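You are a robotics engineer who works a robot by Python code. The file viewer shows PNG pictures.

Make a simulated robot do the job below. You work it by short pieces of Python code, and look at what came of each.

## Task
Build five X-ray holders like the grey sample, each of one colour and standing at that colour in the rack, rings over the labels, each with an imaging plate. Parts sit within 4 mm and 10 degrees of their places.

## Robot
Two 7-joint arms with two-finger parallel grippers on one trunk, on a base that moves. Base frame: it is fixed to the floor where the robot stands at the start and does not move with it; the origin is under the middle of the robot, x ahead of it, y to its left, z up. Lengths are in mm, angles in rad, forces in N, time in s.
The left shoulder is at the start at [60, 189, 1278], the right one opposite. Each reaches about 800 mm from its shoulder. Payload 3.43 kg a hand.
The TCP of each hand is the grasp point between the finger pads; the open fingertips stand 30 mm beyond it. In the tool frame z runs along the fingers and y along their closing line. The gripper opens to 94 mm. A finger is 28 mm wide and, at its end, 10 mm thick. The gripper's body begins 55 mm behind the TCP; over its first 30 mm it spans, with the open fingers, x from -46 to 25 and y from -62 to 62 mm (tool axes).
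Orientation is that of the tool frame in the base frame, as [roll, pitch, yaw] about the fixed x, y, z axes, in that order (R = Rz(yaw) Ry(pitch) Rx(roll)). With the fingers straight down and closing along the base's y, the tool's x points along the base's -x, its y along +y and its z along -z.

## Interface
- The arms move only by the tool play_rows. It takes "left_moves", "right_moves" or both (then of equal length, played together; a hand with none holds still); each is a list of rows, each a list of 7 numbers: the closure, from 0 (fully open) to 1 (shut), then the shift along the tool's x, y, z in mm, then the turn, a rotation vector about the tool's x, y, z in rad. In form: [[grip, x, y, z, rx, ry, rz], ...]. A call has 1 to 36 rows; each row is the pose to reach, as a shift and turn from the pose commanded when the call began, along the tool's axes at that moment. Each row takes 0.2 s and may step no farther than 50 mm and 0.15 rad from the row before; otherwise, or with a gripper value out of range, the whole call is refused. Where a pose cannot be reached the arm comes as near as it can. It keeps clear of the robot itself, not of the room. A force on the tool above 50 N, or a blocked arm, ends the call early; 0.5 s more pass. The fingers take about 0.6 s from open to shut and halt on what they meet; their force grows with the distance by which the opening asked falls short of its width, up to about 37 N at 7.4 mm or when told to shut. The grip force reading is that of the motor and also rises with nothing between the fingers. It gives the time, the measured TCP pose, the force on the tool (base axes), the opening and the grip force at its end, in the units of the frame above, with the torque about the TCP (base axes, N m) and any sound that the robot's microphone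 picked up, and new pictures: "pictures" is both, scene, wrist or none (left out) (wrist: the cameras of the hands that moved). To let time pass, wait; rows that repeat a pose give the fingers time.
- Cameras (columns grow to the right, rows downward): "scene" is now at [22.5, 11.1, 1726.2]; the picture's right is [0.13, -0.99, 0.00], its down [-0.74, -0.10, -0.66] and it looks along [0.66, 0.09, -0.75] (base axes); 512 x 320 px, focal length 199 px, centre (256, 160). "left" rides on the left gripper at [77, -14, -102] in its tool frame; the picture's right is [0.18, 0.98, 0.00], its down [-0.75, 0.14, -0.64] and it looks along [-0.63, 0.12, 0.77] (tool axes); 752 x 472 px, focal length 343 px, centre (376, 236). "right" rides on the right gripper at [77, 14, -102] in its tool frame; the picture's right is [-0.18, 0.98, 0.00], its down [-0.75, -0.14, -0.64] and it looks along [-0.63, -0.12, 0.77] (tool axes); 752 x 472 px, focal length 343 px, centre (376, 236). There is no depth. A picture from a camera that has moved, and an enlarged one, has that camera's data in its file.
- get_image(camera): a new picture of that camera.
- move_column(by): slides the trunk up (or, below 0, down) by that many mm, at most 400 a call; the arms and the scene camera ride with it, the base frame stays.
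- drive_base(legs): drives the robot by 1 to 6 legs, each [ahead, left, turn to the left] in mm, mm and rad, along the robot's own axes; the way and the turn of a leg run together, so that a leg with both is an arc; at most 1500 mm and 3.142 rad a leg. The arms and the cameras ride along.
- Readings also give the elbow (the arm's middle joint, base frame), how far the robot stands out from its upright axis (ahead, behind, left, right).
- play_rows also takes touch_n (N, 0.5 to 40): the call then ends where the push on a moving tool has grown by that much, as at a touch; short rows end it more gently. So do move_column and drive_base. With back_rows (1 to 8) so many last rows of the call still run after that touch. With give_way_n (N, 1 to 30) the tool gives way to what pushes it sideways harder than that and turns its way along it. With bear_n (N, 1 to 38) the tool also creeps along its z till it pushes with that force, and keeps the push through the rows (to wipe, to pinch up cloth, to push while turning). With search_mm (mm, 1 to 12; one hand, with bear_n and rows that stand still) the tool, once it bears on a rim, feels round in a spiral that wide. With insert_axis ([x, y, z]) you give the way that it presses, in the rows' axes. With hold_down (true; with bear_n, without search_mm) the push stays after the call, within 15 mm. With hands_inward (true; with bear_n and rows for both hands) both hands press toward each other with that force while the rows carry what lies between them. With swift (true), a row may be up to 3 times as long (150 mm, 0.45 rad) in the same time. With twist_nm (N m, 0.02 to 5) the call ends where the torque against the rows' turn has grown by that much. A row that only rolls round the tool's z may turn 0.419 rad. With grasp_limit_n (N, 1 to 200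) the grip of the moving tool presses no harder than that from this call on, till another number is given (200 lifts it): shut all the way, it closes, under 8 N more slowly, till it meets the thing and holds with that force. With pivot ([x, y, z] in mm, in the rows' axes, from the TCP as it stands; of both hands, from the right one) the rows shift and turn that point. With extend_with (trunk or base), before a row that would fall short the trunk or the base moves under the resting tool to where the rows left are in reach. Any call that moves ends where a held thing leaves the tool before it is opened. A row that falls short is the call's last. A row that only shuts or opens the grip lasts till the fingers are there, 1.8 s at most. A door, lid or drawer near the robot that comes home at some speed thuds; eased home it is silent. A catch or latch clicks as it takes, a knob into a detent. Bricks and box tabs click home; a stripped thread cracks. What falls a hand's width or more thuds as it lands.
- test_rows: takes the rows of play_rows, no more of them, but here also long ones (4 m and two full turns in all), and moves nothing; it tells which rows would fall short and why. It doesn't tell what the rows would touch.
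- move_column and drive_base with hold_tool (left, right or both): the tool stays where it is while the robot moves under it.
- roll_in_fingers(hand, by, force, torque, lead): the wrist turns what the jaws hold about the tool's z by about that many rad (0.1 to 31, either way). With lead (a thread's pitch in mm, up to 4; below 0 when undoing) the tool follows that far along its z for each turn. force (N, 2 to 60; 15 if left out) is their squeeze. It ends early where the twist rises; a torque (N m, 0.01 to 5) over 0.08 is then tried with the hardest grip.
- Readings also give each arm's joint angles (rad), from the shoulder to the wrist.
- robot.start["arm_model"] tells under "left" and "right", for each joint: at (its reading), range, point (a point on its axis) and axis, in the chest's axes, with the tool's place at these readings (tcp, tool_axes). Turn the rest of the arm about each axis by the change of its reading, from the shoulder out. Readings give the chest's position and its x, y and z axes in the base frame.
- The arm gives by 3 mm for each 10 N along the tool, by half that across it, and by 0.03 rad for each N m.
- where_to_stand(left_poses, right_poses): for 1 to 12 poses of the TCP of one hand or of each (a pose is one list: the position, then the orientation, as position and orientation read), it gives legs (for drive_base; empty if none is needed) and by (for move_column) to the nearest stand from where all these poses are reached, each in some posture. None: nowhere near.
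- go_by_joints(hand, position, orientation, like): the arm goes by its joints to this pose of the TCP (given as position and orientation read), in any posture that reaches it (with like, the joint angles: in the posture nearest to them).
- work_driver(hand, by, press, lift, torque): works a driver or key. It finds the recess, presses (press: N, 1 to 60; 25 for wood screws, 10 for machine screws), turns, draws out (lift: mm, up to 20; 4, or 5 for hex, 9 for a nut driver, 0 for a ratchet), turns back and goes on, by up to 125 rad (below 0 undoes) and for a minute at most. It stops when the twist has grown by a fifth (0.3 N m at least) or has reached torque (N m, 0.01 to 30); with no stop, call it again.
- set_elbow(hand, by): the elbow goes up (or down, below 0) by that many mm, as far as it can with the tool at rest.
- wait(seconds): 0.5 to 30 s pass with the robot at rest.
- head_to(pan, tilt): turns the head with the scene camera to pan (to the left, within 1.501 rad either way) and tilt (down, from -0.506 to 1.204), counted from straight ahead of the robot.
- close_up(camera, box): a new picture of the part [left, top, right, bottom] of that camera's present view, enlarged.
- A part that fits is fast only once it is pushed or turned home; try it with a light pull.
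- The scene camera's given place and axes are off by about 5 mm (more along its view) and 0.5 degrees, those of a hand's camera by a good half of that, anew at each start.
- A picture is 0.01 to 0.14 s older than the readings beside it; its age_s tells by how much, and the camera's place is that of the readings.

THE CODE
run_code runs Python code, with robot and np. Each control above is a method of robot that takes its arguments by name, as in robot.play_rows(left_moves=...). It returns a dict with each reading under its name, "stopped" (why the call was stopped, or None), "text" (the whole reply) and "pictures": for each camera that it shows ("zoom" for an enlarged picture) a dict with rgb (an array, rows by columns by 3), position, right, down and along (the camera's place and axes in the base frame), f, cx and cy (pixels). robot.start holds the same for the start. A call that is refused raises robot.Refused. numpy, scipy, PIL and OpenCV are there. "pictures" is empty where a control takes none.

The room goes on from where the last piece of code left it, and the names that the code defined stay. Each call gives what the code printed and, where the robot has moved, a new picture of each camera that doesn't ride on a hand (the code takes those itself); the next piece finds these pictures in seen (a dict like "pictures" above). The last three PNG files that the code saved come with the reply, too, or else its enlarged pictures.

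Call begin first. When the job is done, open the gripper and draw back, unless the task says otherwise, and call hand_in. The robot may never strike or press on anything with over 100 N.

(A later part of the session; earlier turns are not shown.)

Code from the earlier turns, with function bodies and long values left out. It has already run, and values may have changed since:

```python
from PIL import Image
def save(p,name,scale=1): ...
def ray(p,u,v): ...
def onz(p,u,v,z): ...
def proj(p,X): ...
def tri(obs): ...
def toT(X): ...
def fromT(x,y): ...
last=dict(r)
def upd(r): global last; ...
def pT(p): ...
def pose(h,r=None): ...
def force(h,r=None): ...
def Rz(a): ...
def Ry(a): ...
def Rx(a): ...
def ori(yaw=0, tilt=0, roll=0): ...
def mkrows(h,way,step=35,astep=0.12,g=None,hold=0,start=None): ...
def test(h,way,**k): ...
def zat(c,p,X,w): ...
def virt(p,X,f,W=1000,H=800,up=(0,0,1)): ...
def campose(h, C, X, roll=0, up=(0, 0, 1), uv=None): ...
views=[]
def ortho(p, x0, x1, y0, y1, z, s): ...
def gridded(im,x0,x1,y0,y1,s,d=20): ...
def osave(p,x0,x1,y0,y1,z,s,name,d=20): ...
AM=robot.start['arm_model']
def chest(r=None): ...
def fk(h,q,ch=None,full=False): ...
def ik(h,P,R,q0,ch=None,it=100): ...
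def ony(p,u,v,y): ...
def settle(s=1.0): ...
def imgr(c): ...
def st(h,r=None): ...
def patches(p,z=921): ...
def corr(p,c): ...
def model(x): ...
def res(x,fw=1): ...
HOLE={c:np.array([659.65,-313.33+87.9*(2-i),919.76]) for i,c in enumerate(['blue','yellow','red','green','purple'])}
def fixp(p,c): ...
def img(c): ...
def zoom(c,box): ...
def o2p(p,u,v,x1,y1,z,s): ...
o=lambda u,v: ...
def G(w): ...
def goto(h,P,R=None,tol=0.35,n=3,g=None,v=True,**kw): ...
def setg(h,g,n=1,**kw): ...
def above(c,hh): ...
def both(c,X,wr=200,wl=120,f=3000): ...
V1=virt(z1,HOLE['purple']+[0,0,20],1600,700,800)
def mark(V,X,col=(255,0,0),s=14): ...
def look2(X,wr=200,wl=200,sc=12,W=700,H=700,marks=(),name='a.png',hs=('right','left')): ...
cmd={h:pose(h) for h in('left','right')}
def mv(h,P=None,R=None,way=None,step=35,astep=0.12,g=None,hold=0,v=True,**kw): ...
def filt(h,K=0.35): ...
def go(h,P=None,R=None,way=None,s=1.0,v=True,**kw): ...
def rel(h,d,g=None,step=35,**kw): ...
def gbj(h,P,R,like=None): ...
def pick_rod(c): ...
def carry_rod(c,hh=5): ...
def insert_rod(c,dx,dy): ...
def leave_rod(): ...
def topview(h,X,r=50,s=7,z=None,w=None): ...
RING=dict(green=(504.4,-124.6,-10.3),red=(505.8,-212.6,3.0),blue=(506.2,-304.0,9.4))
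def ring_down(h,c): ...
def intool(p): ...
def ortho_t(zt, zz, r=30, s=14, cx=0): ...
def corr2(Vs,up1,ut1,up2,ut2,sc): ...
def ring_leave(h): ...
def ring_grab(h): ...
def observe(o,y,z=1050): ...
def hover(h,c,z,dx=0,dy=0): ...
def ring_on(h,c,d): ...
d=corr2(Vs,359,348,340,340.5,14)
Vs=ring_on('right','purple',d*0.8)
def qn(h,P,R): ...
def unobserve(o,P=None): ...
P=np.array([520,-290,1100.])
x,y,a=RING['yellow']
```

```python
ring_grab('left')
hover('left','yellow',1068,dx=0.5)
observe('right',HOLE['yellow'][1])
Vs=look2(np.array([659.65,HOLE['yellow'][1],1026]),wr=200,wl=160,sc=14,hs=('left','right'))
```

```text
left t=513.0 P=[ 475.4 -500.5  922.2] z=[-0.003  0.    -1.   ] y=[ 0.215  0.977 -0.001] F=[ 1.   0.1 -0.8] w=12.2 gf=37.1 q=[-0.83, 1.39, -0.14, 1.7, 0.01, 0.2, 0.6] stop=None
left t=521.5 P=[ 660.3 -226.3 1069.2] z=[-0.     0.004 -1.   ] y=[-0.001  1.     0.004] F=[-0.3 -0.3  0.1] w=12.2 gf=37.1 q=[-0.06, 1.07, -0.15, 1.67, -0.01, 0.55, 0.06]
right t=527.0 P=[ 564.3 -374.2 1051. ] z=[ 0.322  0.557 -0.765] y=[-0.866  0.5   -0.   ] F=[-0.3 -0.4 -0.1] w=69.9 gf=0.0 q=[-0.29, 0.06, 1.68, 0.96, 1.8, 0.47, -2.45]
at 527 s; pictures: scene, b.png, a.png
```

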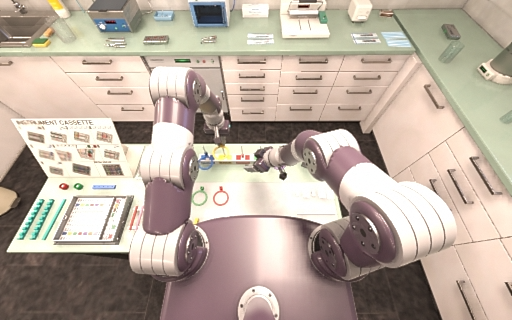

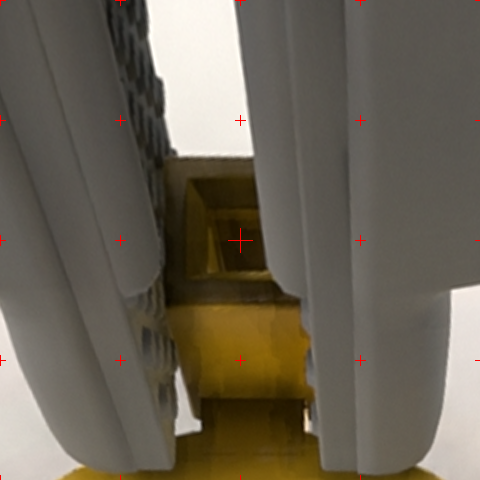

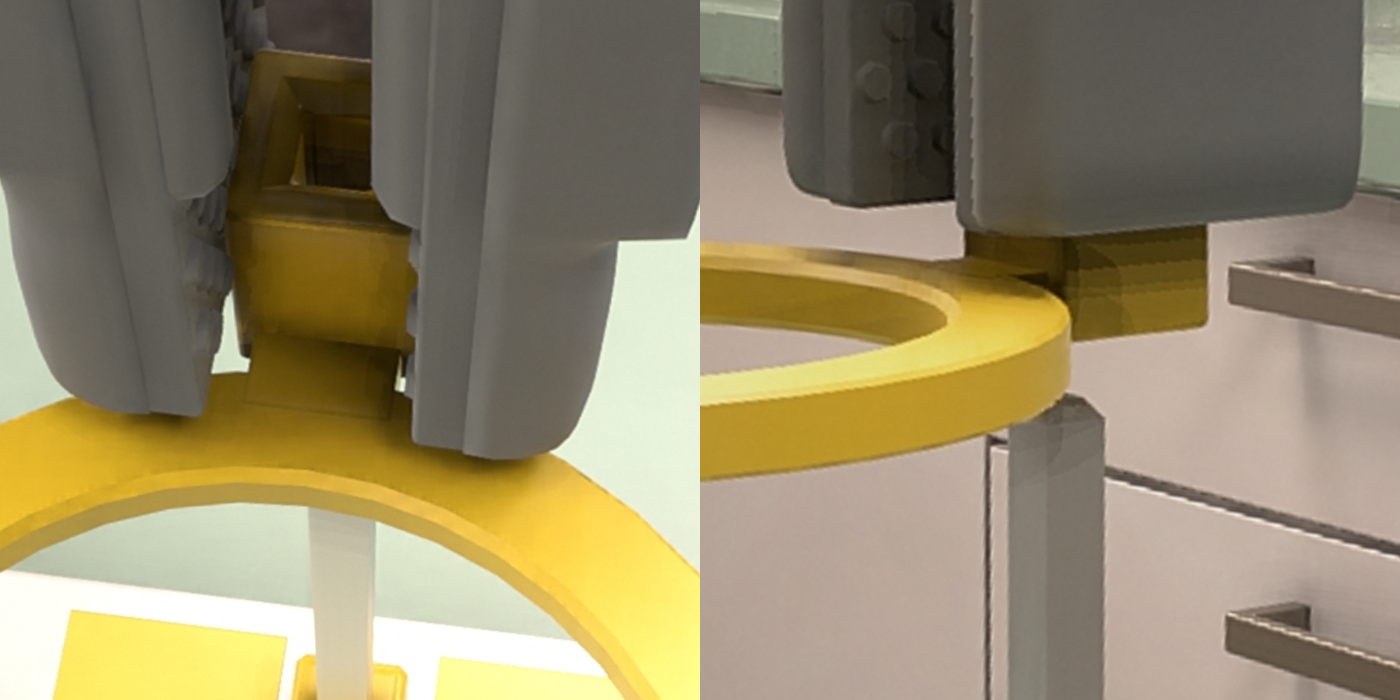

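```python
d=corr2(Vs,342,342,386.5,356.5,14)
Vs=ring_on('left','yellow',d*0.85)
```

```text
corr [-2.859 -0.386]
left t=537.4 P=[ 659.8 -224.7  984.3] z=[-0.001 -0.004 -1.   ] y=[ 0.001  1.    -0.004] F=[-0.1  1.   0.4] w=12.2 gf=37.5 q=[-0.06, 1.28, -0.13, 1.56, 0.01, 0.43, 0.04]
  | stopped in row 25 (left hand): the force on the tool changed by as much as was asked; the commanded pose now lies on the row's line, as far along as the tool got
at 538 s; pictures: scene, a.png
```

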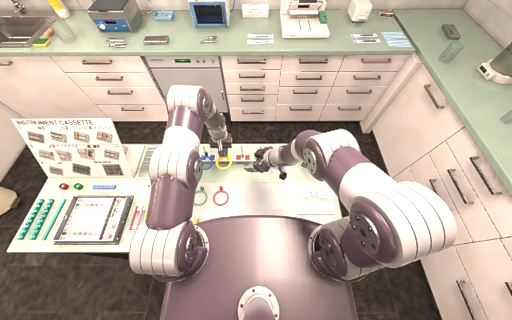

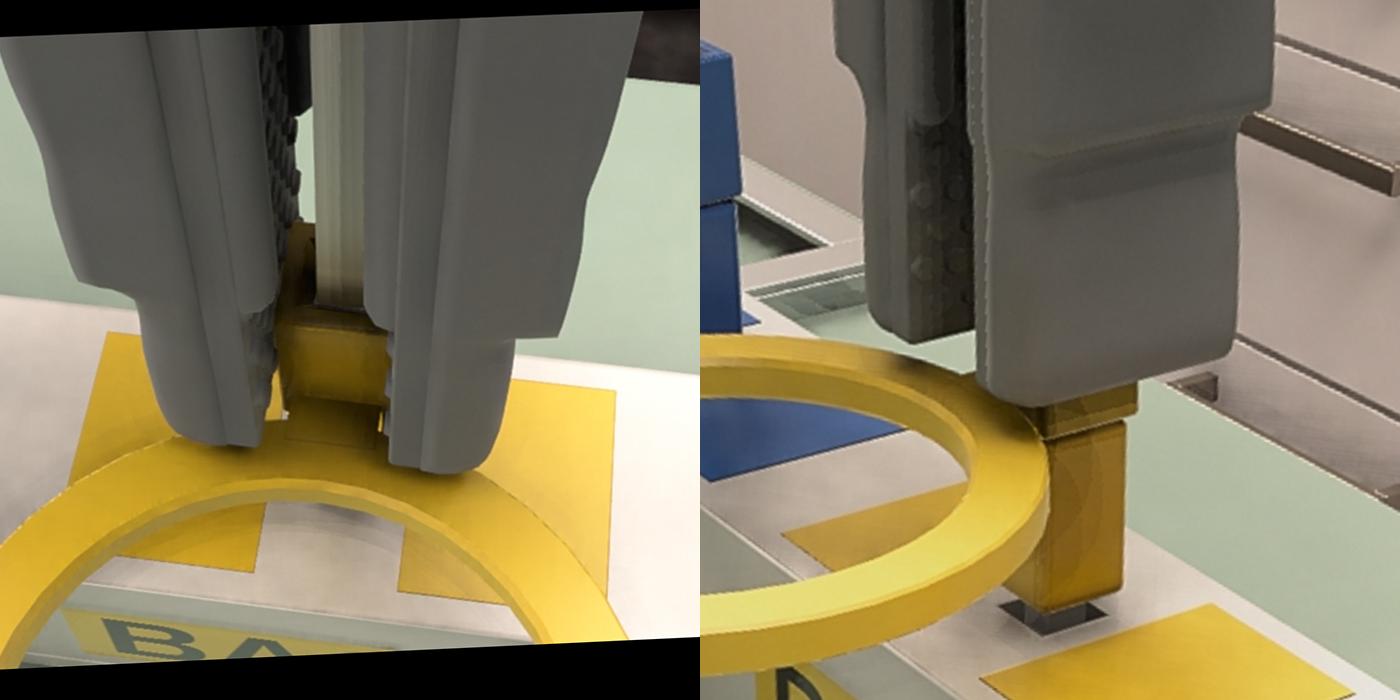

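```python
go('right',[565,HOLE['red'][1]-150,1050],ori(60,40))
ring_leave('left')
r=ring_down('left','red')
```

```text
right t=540.4 P=[ 564.3 -462.2 1046.7] z=[ 0.322  0.555 -0.767] y=[-0.865  0.502 -0.   ] F=[ 0.5 -0.3  0.2] w=69.9 gf=0.0 q=[0.0, 0.19, 1.53, 1.13, 1.73, 0.6, -2.68]
left t=541.2 P=[ 659.1 -226.4  982.2] z=[-0.001 -0.004 -1.   ] y=[ 0.001  1.    -0.004] F=[-0.1 -0.5 -1.2] w=32.2 gf=0.3 q=[-0.06, 1.24, 0.03, 1.44, 0.01, 0.43, 0.04] stop=None
left t=545.2 P=[ 561.8 -225.4 1085.7] z=[-0.001 -0.004 -1.   ] y=[ 0.001  1.    -0.004] F=[ 0.4 -0.1  1. ] w=32.2 gf=0.1 q=[-0.07, 0.75, 0.15, 1.96, 0.01, 0.27, 0.05]
left t=549.4 P=[ 505.9 -213.   945. ] z=[ 0.001  0.001 -1.   ] y=[-0.05   0.999  0.001] F=[ 0.7  0.2 -0.1] w=28.1 gf=0.1 q=[-0.04, 1.09, 0.32, 1.85, 0.0, -0.13, 0.09]
left t=551.0 P=[ 505.4 -211.5  922.5] z=[-0.001  0.003 -1.   ] y=[-0.051  0.999  0.003] F=[-0.4 -0.3  0.5] w=28.1 gf=0.1 q=[-0.04, 1.17, 0.33, 1.79, 0.0, -0.14, 0.09]
at 552 s; pictures: scene, a.png
```

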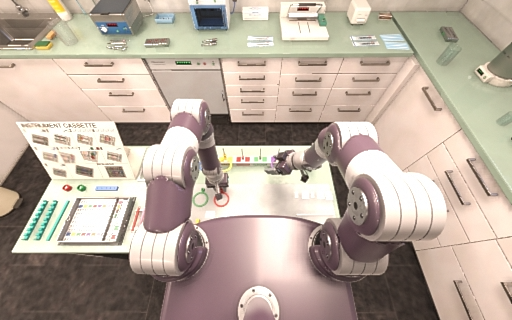

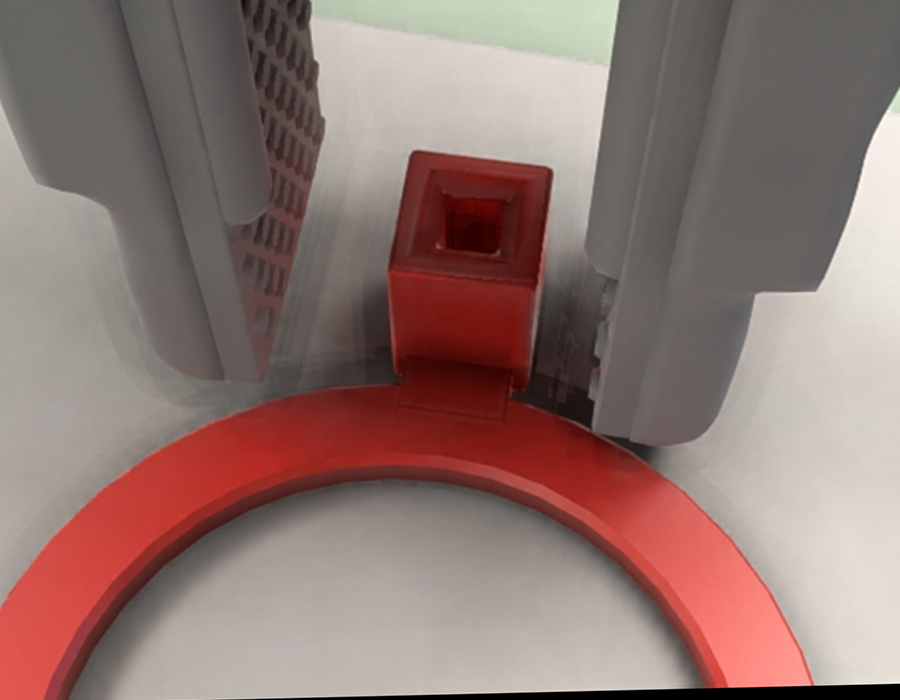

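```python
rel('left',[0,-1.3,0],v=False)
ring_grab('left')
hover('left','red',1068,dx=0.3)
Vs=look2(np.array([659.65,HOLE['red'][1],1026]),wr=200,wl=160,sc=14,hs=('left','right'))
```

```text
left t=552.9 P=[ 504.9 -212.8  921.6] z=[-0.001  0.003 -1.   ] y=[-0.051  0.999  0.003] F=[ 0.1  0.2 -0.1] w=11.8 gf=36.7 q=[-0.05, 1.17, 0.33, 1.79, 0.0, -0.14, 0.09] stop=None
left t=560.9 P=[ 660.6 -313.5 1067.7] z=[ 0.    -0.009 -1.   ] y=[-0.002  1.    -0.009] F=[0.2 0.2 0.9] w=11.8 gf=37.6 q=[-0.24, 1.04, 0.05, 1.47, 0.01, 0.57, 0.23]
at 561 s; pictures: scene, b.png, a.png
```

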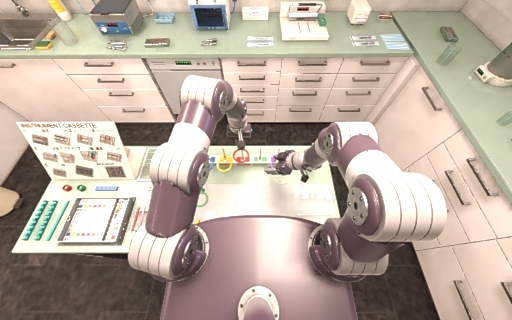

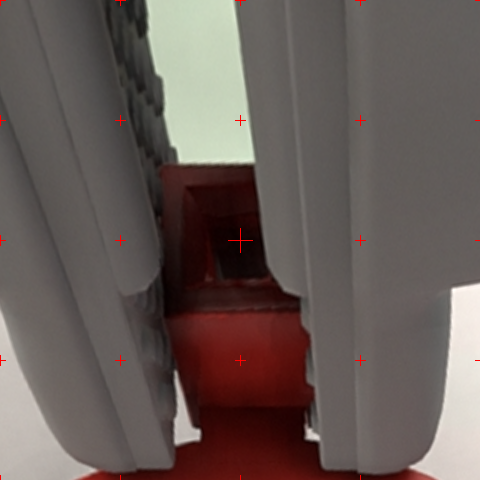

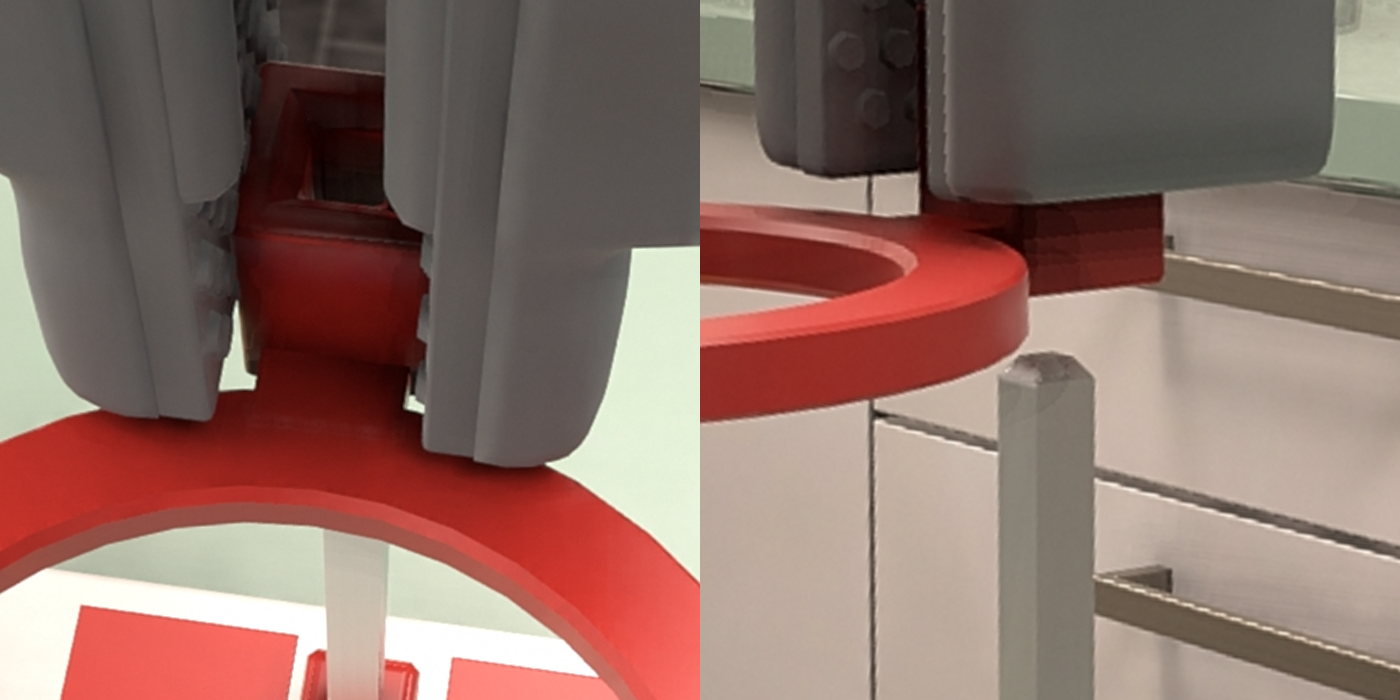

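```python
d=corr2(Vs,351,356,342.5,347,14)
Vs=ring_on('left','red',d*0.85)
```

```text
corr [ 0.158 -0.338]
left t=570.3 P=[ 659.1 -314.3  981.5] z=[ 0.002  0.001 -1.   ] y=[-0.002  1.     0.001] F=[0.7 1.9 0.9] w=11.8 gf=37.0 q=[-0.25, 1.26, 0.09, 1.31, 0.0, 0.48, 0.24]
  | stopped in row 25 (left hand): the force on the tool changed by as much as was asked; the commanded pose now lies on the row's line, as far along as the tool got
at 571 s; pictures: scene, a.png
```

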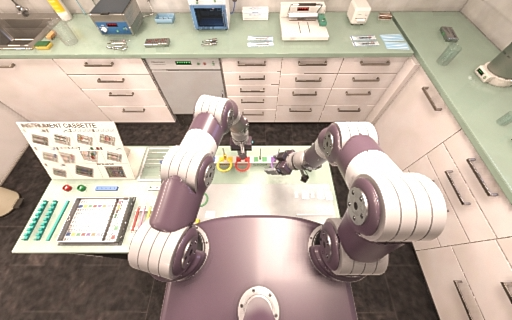

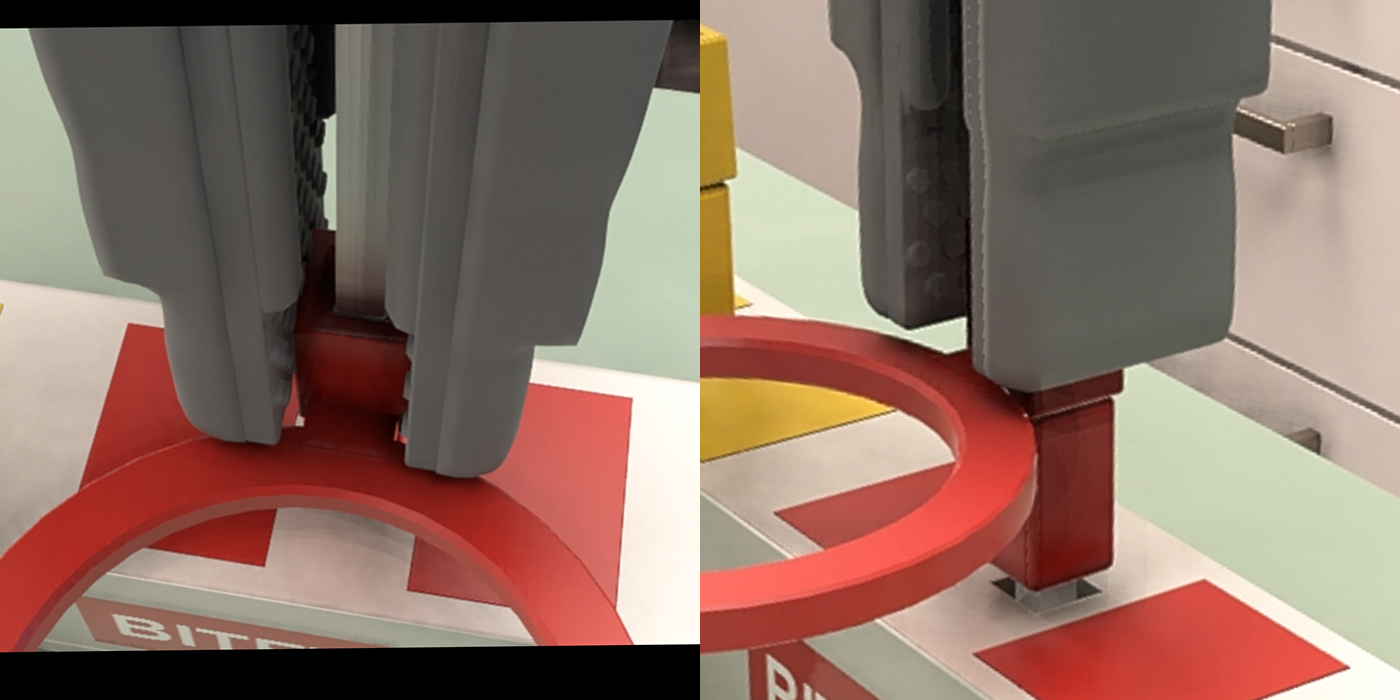

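```python
go('right',way=[([540,-480,1055],ori(60,40)),([540,HOLE['green'][1]-140,1055],ori(55,40))])
ring_leave('left')
r=ring_down('left','green')
```

```text
right t=573.3 P=[ 537.8 -542.7 1052.6] z=[ 0.37   0.531 -0.762] y=[-0.82   0.572  0.   ] F=[-0.6  0.   0.1] w=69.9 gf=0.1 q=[0.28, 0.15, 1.58, 1.2, 1.64, 0.66, -2.8]
left t=574.0 P=[ 659.9 -314.8  982.2] z=[-0.001  0.002 -1.   ] y=[-0.002  1.     0.002] F=[ 1.   0.3 -0.4] w=32.1 gf=0.2 q=[-0.25, 1.28, 0.08, 1.29, -0.0, 0.48, 0.25] stop=None
left t=578.2 P=[ 558.9 -316.1 1084.6] z=[-0.001 -0.001 -1.   ] y=[-0.002  1.    -0.001] F=[-0.   0.1 -0.4] w=32.1 gf=0.1 q=[-0.32, 0.77, 0.24, 1.84, -0.0, 0.3, 0.31]
left t=583.0 P=[ 502.8 -124.1  945.6] z=[-0.    -0.003 -1.   ] y=[ 0.18   0.984 -0.003] F=[-0.6  0.3 -0.1] w=27.9 gf=0.1 q=[0.24, 0.86, 0.6, 1.71, -0.1, -0.03, -0.33]
left t=584.5 P=[ 501.6 -126.5  924.1] z=[-0.    -0.003 -1.   ] y=[ 0.18   0.984 -0.003] F=[ 0.9 -0.1 -0.2] w=27.9 gf=0.1 q=[0.24, 0.92, 0.64, 1.63, -0.06, -0.04, -0.36]
at 585 s; pictures: scene, a.png
```

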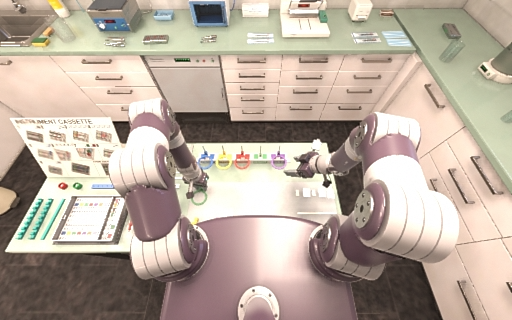

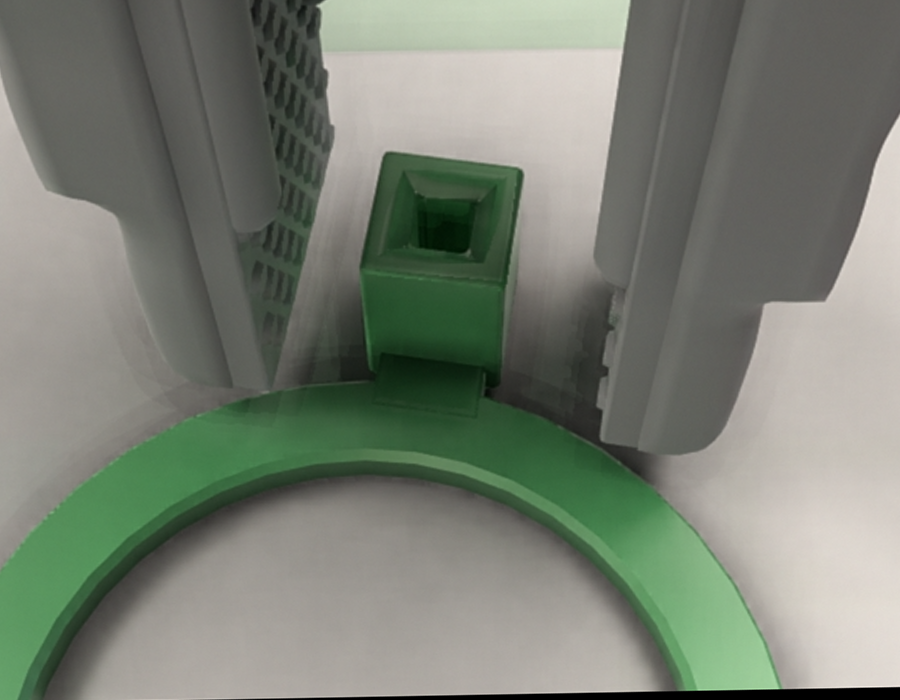

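```python
rel('left',[0,0.8,-0.5],v=False)
ring_grab('left')
hover('left','green',1068,dx=0.3)
Vs=look2(np.array([659.65,HOLE['green'][1],1026]),wr=200,wl=160,sc=14,hs=('left','right'))
```

```text
left t=586.6 P=[ 505.1 -123.9  923.2] z=[-0.    -0.003 -1.   ] y=[ 0.18   0.984 -0.003] F=[ 0.3  0.1 -0.4] w=12.4 gf=37.3 q=[0.24, 0.92, 0.63, 1.62, -0.06, -0.03, -0.36] stop=None
left t=595.2 P=[ 661.3 -400.8 1067.1] z=[ 0.001  0.001 -1.   ] y=[0.    1.    0.001] F=[ 0.5 -0.3 -0.2] w=12.4 gf=37.2 q=[-0.42, 1.0, 0.17, 1.24, -0.0, 0.73, 0.41]
at 595 s; pictures: scene, b.png, a.png
```

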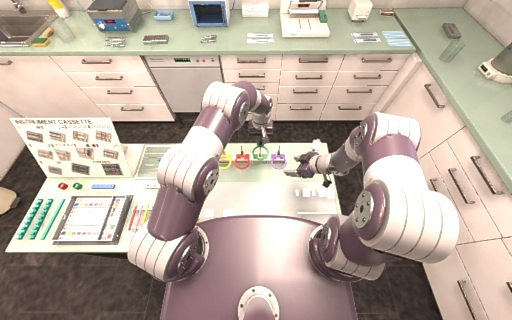

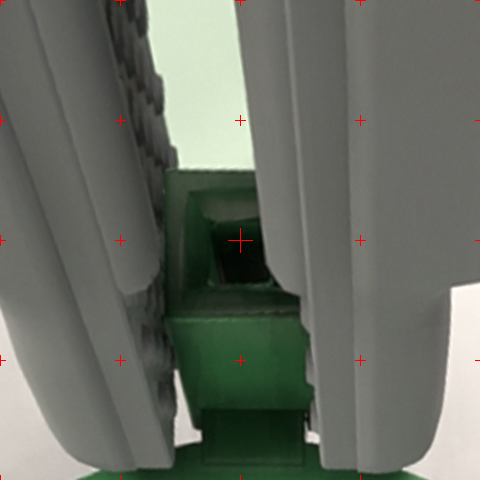

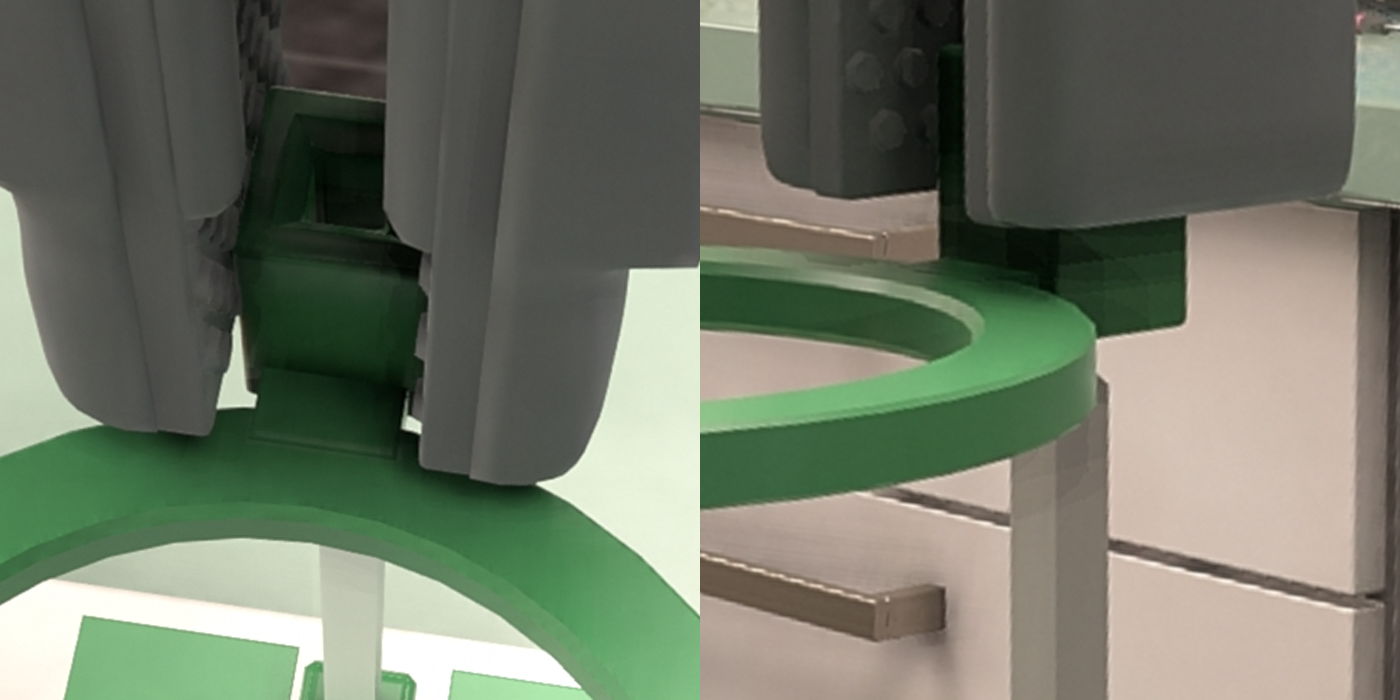

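```python
d=corr2(Vs,350,352,363,360,14)
Vs=ring_on('left','green',d*0.7)
```

```text
corr [-0.474 -0.218]
left t=605.1 P=[ 659.2 -401.8  984.6] z=[ 0.001  0.002 -1.   ] y=[0.    1.    0.002] F=[-0.1  0.8  0.3] w=12.4 gf=36.7 q=[-0.42, 1.2, 0.19, 1.11, -0.0, 0.64, 0.42]
  | stopped in row 25 (left hand): the force on the tool changed by as much as was asked; the commanded pose now lies on the row's line, as far along as the tool got
at 606 s; pictures: scene, a.png
```

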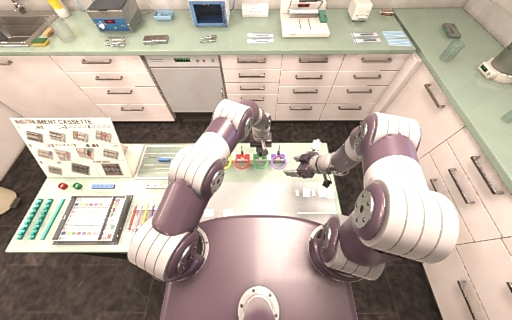

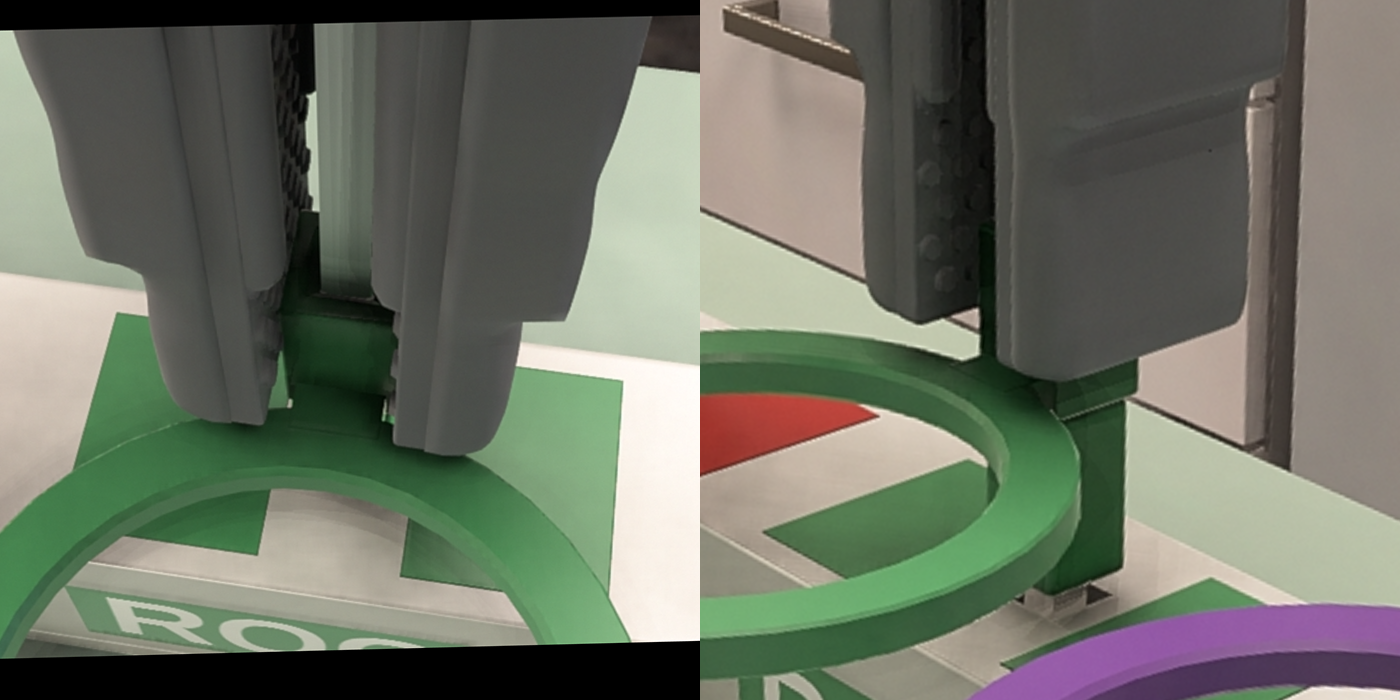

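```python
ring_leave('left')
unobserve('right',[480,-620,1100])
BLK0=dict(yellow=[355,-126],purple=[355,-215],green=[355,-304],blue=[355,-393],red=[355,-483])
BV={};ims=[]
mv('left',[480,-215,1060],ori(0,0),g=0,v=False)
mv('left',[440,-200,1040],ori(0,-25),v=False)
for c in('yellow','purple','green'):
    x,y=BLK0[c]
    go('left',[x+25,y+12,1010],ori(0,-25))
    BV[c],im=topview('left',np.array([x-25,y,913.]),r=45,s=5.5); ims.append(im); print(BV[c]['position'])
Image.fromarray(np.hstack(ims)).save('a.png')
```

```text
left t=606.5 P=[ 659.2 -401.7  984.1] z=[-0.001  0.002 -1.   ] y=[0.    1.    0.002] F=[-0.1  0.5  0.2] w=32.1 gf=0.1 q=[-0.42, 1.2, 0.19, 1.11, -0.0, 0.64, 0.42] stop=None
left t=610.4 P=[ 558.8 -401.7 1082.5] z=[-0.001  0.002 -1.   ] y=[0.    1.    0.002] F=[-0.1  0.   0.5] w=32.1 gf=0.0 q=[-0.52, 0.67, 0.35, 1.63, -0.0, 0.48, 0.52]
right t=614.7 P=[ 480.2 -619.9 1099.8] z=[-0.006 -0.001 -1.   ] y=[-0.002  1.    -0.001] F=[ 0.5 -0.7 -0.8] w=69.9 gf=0.1 q=[0.15, 0.64, -0.02, 2.41, -0.01, 0.11, -0.14] stop=None [0.15, 0.641, -0.016, 2.41, -0.007, 0.11, -0.14]
left t=621.4 P=[ 379.4 -116.2 1010.1] z=[-0.422  0.    -0.906] y=[-0.     1.     0.001] F=[-0.2 -0.7 -0.2] w=93.9 gf=0.1 q=[0.3, 0.67, 0.62, 1.91, -0.36, 0.38, 0.05]
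[ 356.543 -127.154 1130.623]
left t=623.5 P=[ 380.9 -202.9 1007.3] z=[-0.422  0.    -0.906] y=[-0.     1.     0.001] F=[ 0.4 -0.3 -0.8] w=93.9 gf=0.0 q=[-0.01, 0.68, 0.62, 1.95, 0.01, 0.32, -0.0]
[ 355.475 -213.572 1128.122]
left t=625.6 P=[ 382.9 -293.5 1009.1] z=[-0.422  0.001 -0.906] y=[-0.     1.     0.001] F=[0.3 0.1 0.9] w=93.9 gf=0.2 q=[-0.33, 0.68, 0.62, 1.9, 0.37, 0.38, -0.04]
[ 356.752 -302.833 1130.128]
at 626 s; pictures: scene, a.png
```

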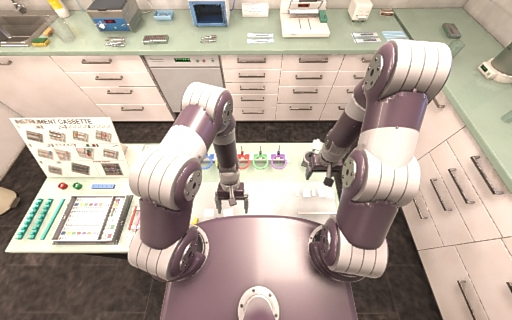

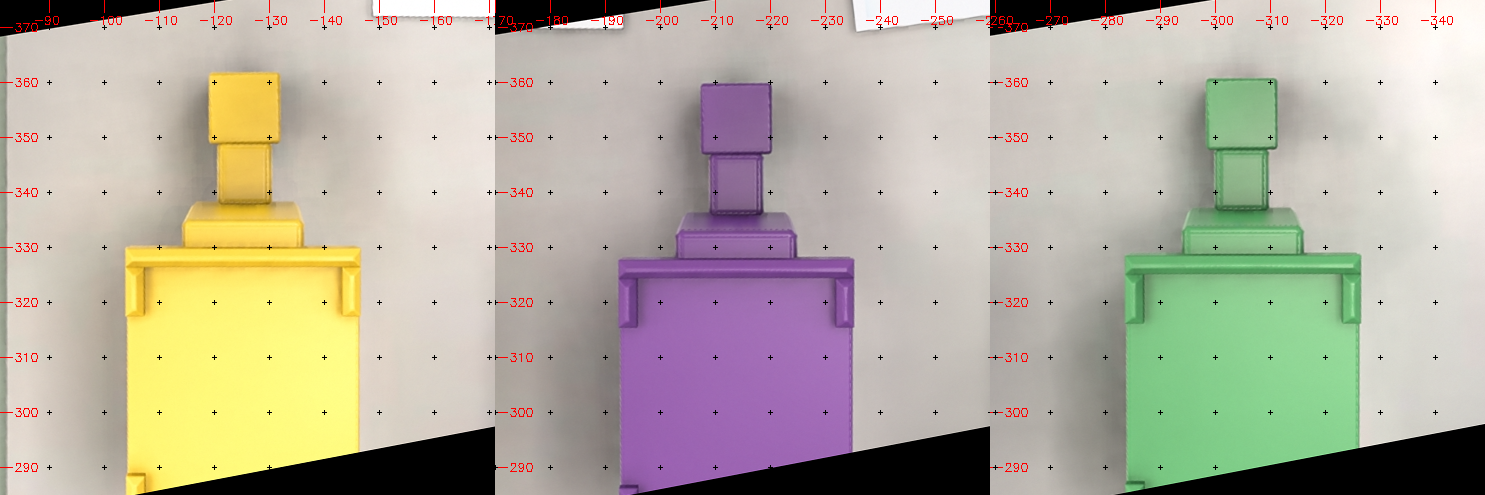

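```python
mv('left',[420,-200,1050],ori(0,-25),v=False)
way=[([420,-620,1030],ori(40,0)),([380,-600,975],ori(95,28))]
print(test('right',way)); go('right',way=way,g=0)
X=np.array([335,-483,915.]); A=img('right'); z=zat('right',A,X,260); V=virt(z,X,2400,1200,800); save(V,'a.png')
```

```text
every row is in reach
right t=631.3 P=[ 381.4 -600.7  975.2] z=[-0.04   0.467 -0.883] y=[-0.996 -0.088 -0.001] F=[ 0.8  0.8 -0.1] w=94.0 gf=0.0 q=[0.57, 1.12, 0.18, 2.3, -1.25, -0.4, -1.06]
at 631 s; pictures: scene, a.png
```

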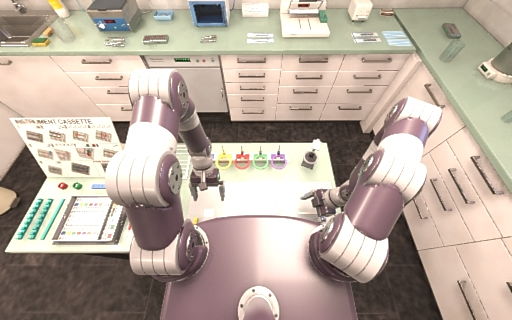

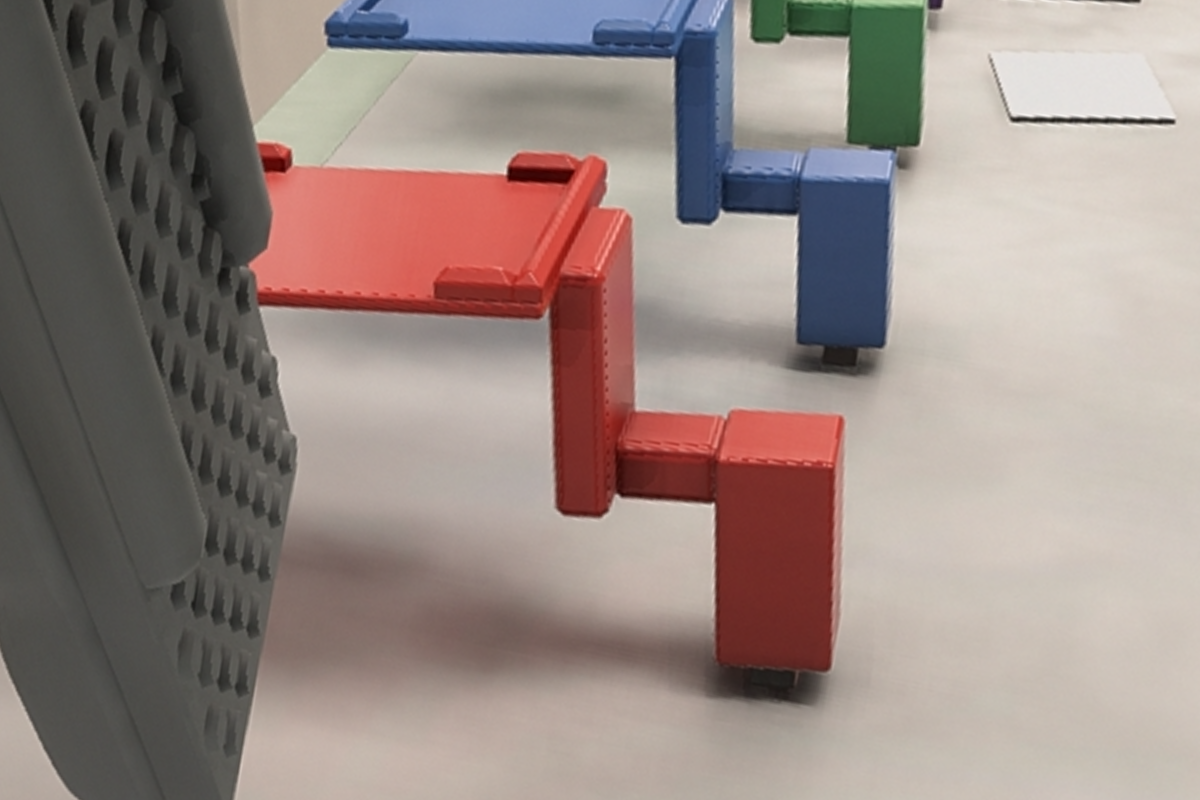

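```python
yn=-482.8-6.3
for n,(u,v,y) in dict(sb_l=(717,666,yn),sb_r=(830,670,yn),st_l=(717,460,yn),st_r=(836,464,yn),peg_base=(770,693,-485.3),bite_b=(605,516,-482.8-10),bite_t=(600,277,-492.8),tray_bot=(541,317,-502),tray_floor=(400,296,-502),rim=(480,272,-501)).items(): print(n,ony(V,u,v,y))
print('sample tray',tri([(views[2],287,378),(V1,152,245)]),tri([(views[2],585,358),(V1,388,291)]))
```

```text
sb_l [ 349.419 -489.1    886.045]
sb_r [ 362.074 -489.1    886.856]
st_l [ 348.891 -489.1    911.758]
st_r [ 361.693 -489.1    912.378]
peg_base [ 355.126 -485.3    880.814]
bite_b [ 337.284 -492.8    905.803]
bite_t [ 336.734 -492.8    933.59 ]
tray_bot [ 332.342 -502.     932.583]
tray_floor [ 317.804 -502.     933.825]
rim [ 325.929 -501.     936.606]
sample tray (array([ 397.942, -485.17 , 1109.993]), [[-201.2, -1411.0], [-33.6, 514.6]]) (array([ 388.023, -463.331, 1118.524]), [[-134.3, -977.0], [-32.9, 456.9]])
at 631 s; pictures: none, as the robot has not moved
```

```python
mv('right',[420,-640,1060],ori(50,0),v=False)
P=np.array([480,-700,1110.]); gbj('right',P,ori(0,0),qn('right',P,ori(0,0))); settle()
mv('left',[440,-200,1040],ori(0,0))
BLK={c:np.array([354.8,-125.2-89.4*i]) for i,c in enumerate(['yellow','purple','green','blue','red'])}
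for c in BLK:
    x,y=BLK[c]; yh=HOLE[c][1]
    print(c,test('left',[([x+3,y,1000],ori(0,0)),([x+3,y,923],ori(0,0)),([x+3,y,1000],ori(0,0)),([540,yh,1080],ori(0,0)),([663,yh,1080],ori(0,0)),([663,yh,1035],ori(0,0))]))
print(chest()[0],last['trunk travel left (down, up)'])
```

```text
right t=634.6 P=[ 479.8 -700.6 1109.3] z=[-0.005  0.001 -1.   ] y=[-0.001  1.     0.001] F=[ 0.8 -0.2 -0.4] w=94.0 gf=0.0 q=[0.42, 0.56, 0.11, 2.26, -0.01, 0.22, -0.4] stop=None [0.417, 0.562, 0.108, 2.257, -0.007, 0.218, -0.403]
left t=636.8 P=[ 439.6 -201.8 1040.8] z=[ 0.003  0.002 -1.   ] y=[-0.003  1.     0.002] F=[0.1 0.7 0.2] w=93.9 gf=0.1 q=[-0.0, 0.4, 0.72, 2.09, 0.01, -0.07, -0.0]
yellow every row is in reach
purple every row is in reach
green every row is in reach
blue every row is in reach
red every row is in reach
[ 142.875 -390.43  1335.3  ] [-907.0, 83.0]
at 637 s; pictures: scene
```

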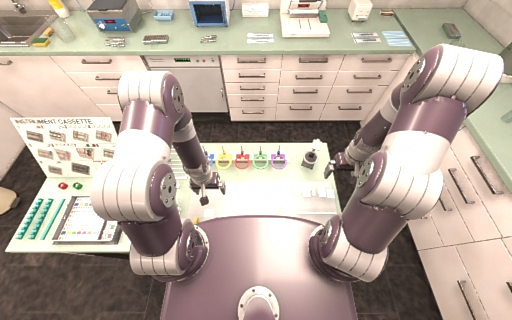

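```python
def blk_down(h,c):
    x,y=BLK[c]; x+=3.5; R=ori(0,0)
    go(h,way=[([430,y,1020],R),([x,y,1000],R)],g=G(28),v=False)
    go(h,[x,y,975],R,s=0.6,step=15)
    r=mv(h,[x,y,924.5],R,step=4,touch_n=4)
    settle(0.8)
    if not r['stopped']: filt(h)
    A=img(h); z=zat(h,A,[x-25,y,925],420); V=virt(z,[x-22,y,925],1000,900,700); save(V,'a.png'); return r
r=blk_down('left','blue')
```

```text
left t=641.6 P=[ 356.5 -394.7  975.3] z=[-0.002 -0.002 -1.   ] y=[-0.006  1.    -0.002] F=[-0.2 -0.8  0.3] w=28.1 gf=0.1 q=[-0.89, 0.74, 0.67, 1.95, -0.01, -0.21, 0.9]
left t=645.3 P=[ 357.9 -393.1  927.6] z=[ 0.     0.001 -1.   ] y=[0.001 1.    0.001] F=[-0.8 -0.6 -0.1] w=28.1 gf=0.2 q=[-0.89, 0.9, 0.7, 1.81, 0.0, -0.26, 0.88]
at 646 s; pictures: scene, a.png
```

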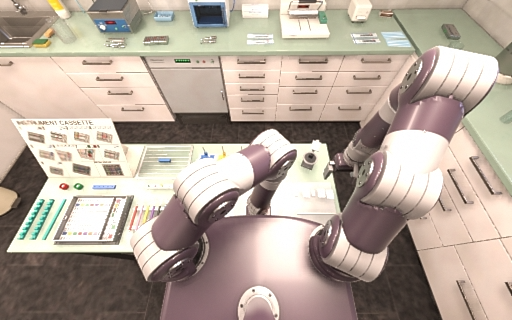

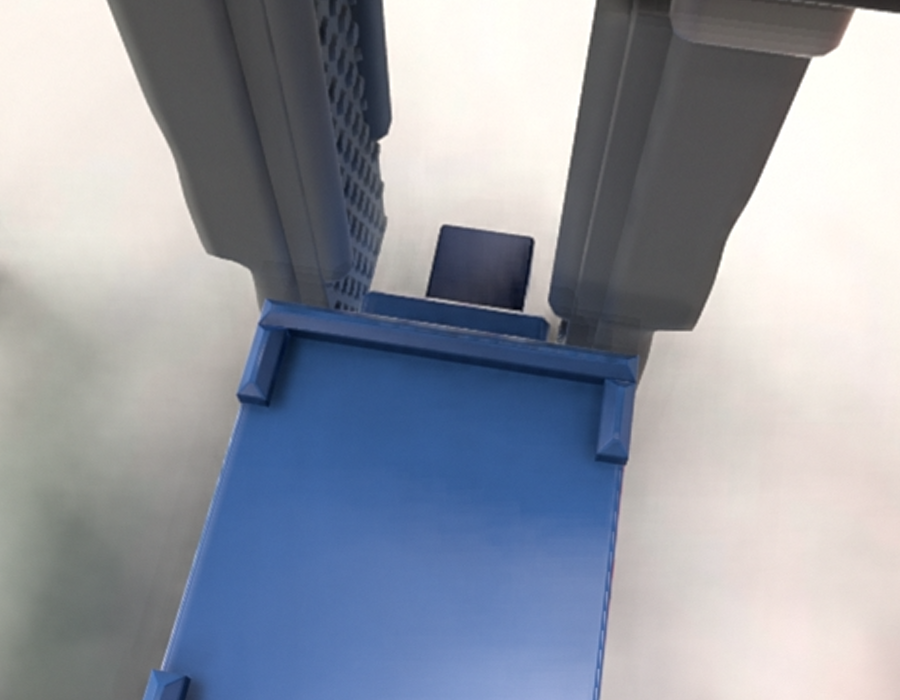

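```python
def toolview(h,zt_,name='b.png',cx=0,r=20,s=14):
    A=img(h); zt=intool(zat(h,intool(A),[cx+5,0,zt_],300 if r<30 else 600))
    Image.fromarray(ortho_t(zt,zt_,r=r,s=s,cx=cx)).save(name); return zt
zt=toolview('left',926.5-914.5)
```

```text
at 646 s; pictures: b.png
```

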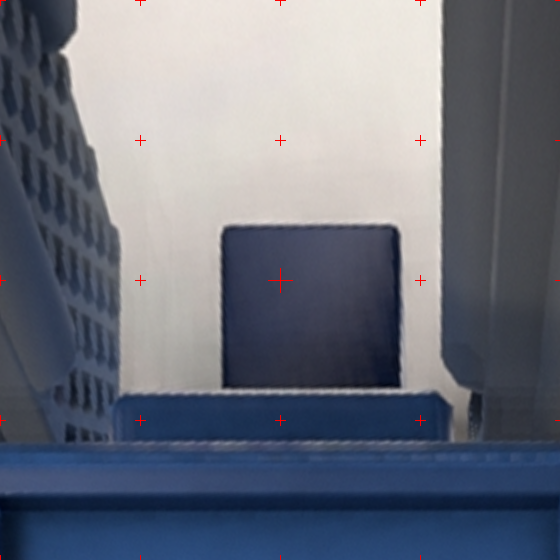

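```python
def blk_grab(h,dy=0,dz=0,dx=0):
    if dy or dz or dx: rel(h,[dx,dy,dz],v=False); settle(0.6)
    setg(h,1.0,n=3)
    if not 10.5<last[h+'_gripper_width']<13.5: raise Exception('bad grip')
    F=force(h)
    if abs(F[1])>3: rel(h,[0,np.clip(F[1]*0.15,-1.5,1.5),0],hold=2)
    r=rel(h,[0,0,30],step=2,touch_n=20); 
    if r['stopped']: raise Exception('held by peg')
    settle(0.6); rel(h,[0,0,50],step=20,v=False); settle(0.6)
    return toolview(h,11)
zt=blk_grab('left',-2,-2)
```

```text
left t=648.2 P=[ 359.5 -395.2  922.5] z=[ 0.     0.003 -1.   ] y=[0.001 1.    0.003] F=[ 0.2 -0.4 -0.3] w=12.0 gf=37.3 q=[-0.89, 0.91, 0.69, 1.79, 0.0, -0.25, 0.88] stop=None
left t=651.7 P=[ 359.  -394.8  953.3] z=[ 0.     0.003 -1.   ] y=[0.001 1.    0.003] F=[-1.2 -0.2 -0.3] w=12.0 gf=37.1 q=[-0.89, 0.81, 0.68, 1.88, 0.0, -0.23, 0.88]
at 654 s; pictures: scene, b.png
```

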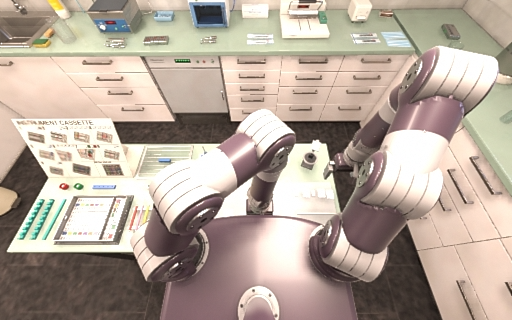

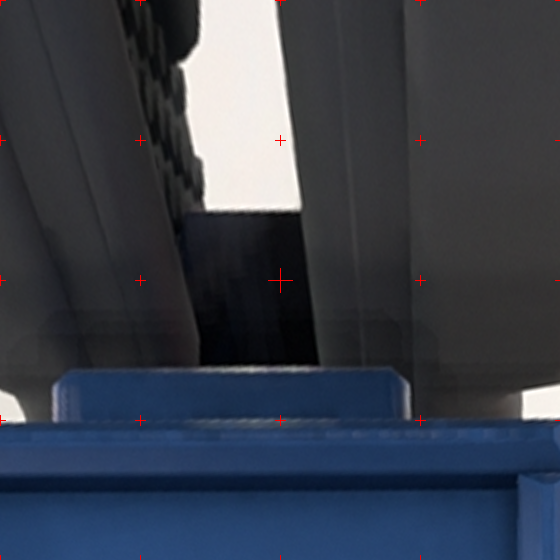

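```python
hover('left','blue',1067,dx=3)
observe('right',HOLE['blue'][1])
def look1(o,X,w=200,sc=12,W=1000,H=800,name='a.png'):
    A=img(o); z=zat(o,A,X,w); V=virt(z,X,sc*np.linalg.norm(z['position']-X),W,H); save(V,name); return V
V=look1('right',np.array([659.65,HOLE['blue'][1],1032]),w=200,sc=14)
```

```text
left t=654.5 P=[ 358.9 -394.6 1023.4] z=[ 0.     0.003 -1.   ] y=[0.003 1.    0.003] F=[-0.  -0.8 -0.1] w=12.0 gf=37.1 q=[-0.89, 0.57, 0.63, 2.06, 0.01, -0.12, 0.87]
  | left hand out of reach, approached as far as the arm can: row 1 (row 1: the arm would meet the robot's body; short by 4.0 mm and 0.0 rad)
Traceback (most recent call last):
  File "code80", line 2, in <module>
    hover('left','blue',1067,dx=3)
    ~~~~~^^^^^^^^^^^^^^^^^^^^^^^^^
  File "code61", line 18, in hover
    go(h,way=[([min(540,cmd[h][0][0]),cmd[h][0][1],1050],cmd[h][1]),([540,y,z+12],ori(0,0)),([659.65+dx,y+dy,z+12],ori(0,0))],v=False)
    ~~^^^^^^^^^^^^^^^^^^^^^^^^^^^^^^^^^^^^^^^^^^^^^^^^^^^^^^^^^^^^^^^^^^^^^^^^^^^^^^^^^^^^^^^^^^^^^^^^^^^^^^^^^^^^^^^^^^^^^^^^^^^^^^^^
  File "code43", line 28, in go
    if r['stopped'] or r['short']: raise Exception('move failed')
                                   ^^^^^^^^^^^^^^^^^^^^^^^^^^^^^^
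Exception: move failed
at 655 s; pictures: scene
```

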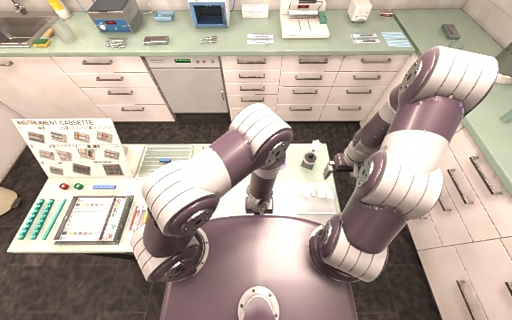

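```python
def look1(o,X,w=200,sc=12,W=1000,H=800,name='a.png'):
    A=img(o); z=zat(o,A,X,w); V=virt(z,X,sc*np.linalg.norm(z['position']-X),W,H); save(V,name); return V
mv('left',[460,cmd['left'][0][1],1015],ori(0,0),v=False)
hover('left','blue',1067,dx=3)
observe('right',HOLE['blue'][1])
V=look1('right',np.array([659.65,HOLE['blue'][1],1032]),w=200,sc=14)
```

```text
left t=661.8 P=[ 663.1 -137.  1067.1] z=[ 0.     0.001 -1.   ] y=[0.002 1.    0.001] F=[ 0.9  1.7 -0.6] w=12.0 gf=36.9 q=[0.13, 0.87, 0.31, 1.35, 0.0, 0.61, -0.14]
right t=667.9 P=[ 565.3 -287.3 1049.5] z=[ 0.322  0.555 -0.767] y=[-0.867  0.499 -0.003] F=[ 0.6 -1.1  0.5] w=69.8 gf=0.1 q=[-0.54, 0.17, 1.68, 0.73, 1.78, 0.32, -2.2]
at 668 s; pictures: scene, a.png
```

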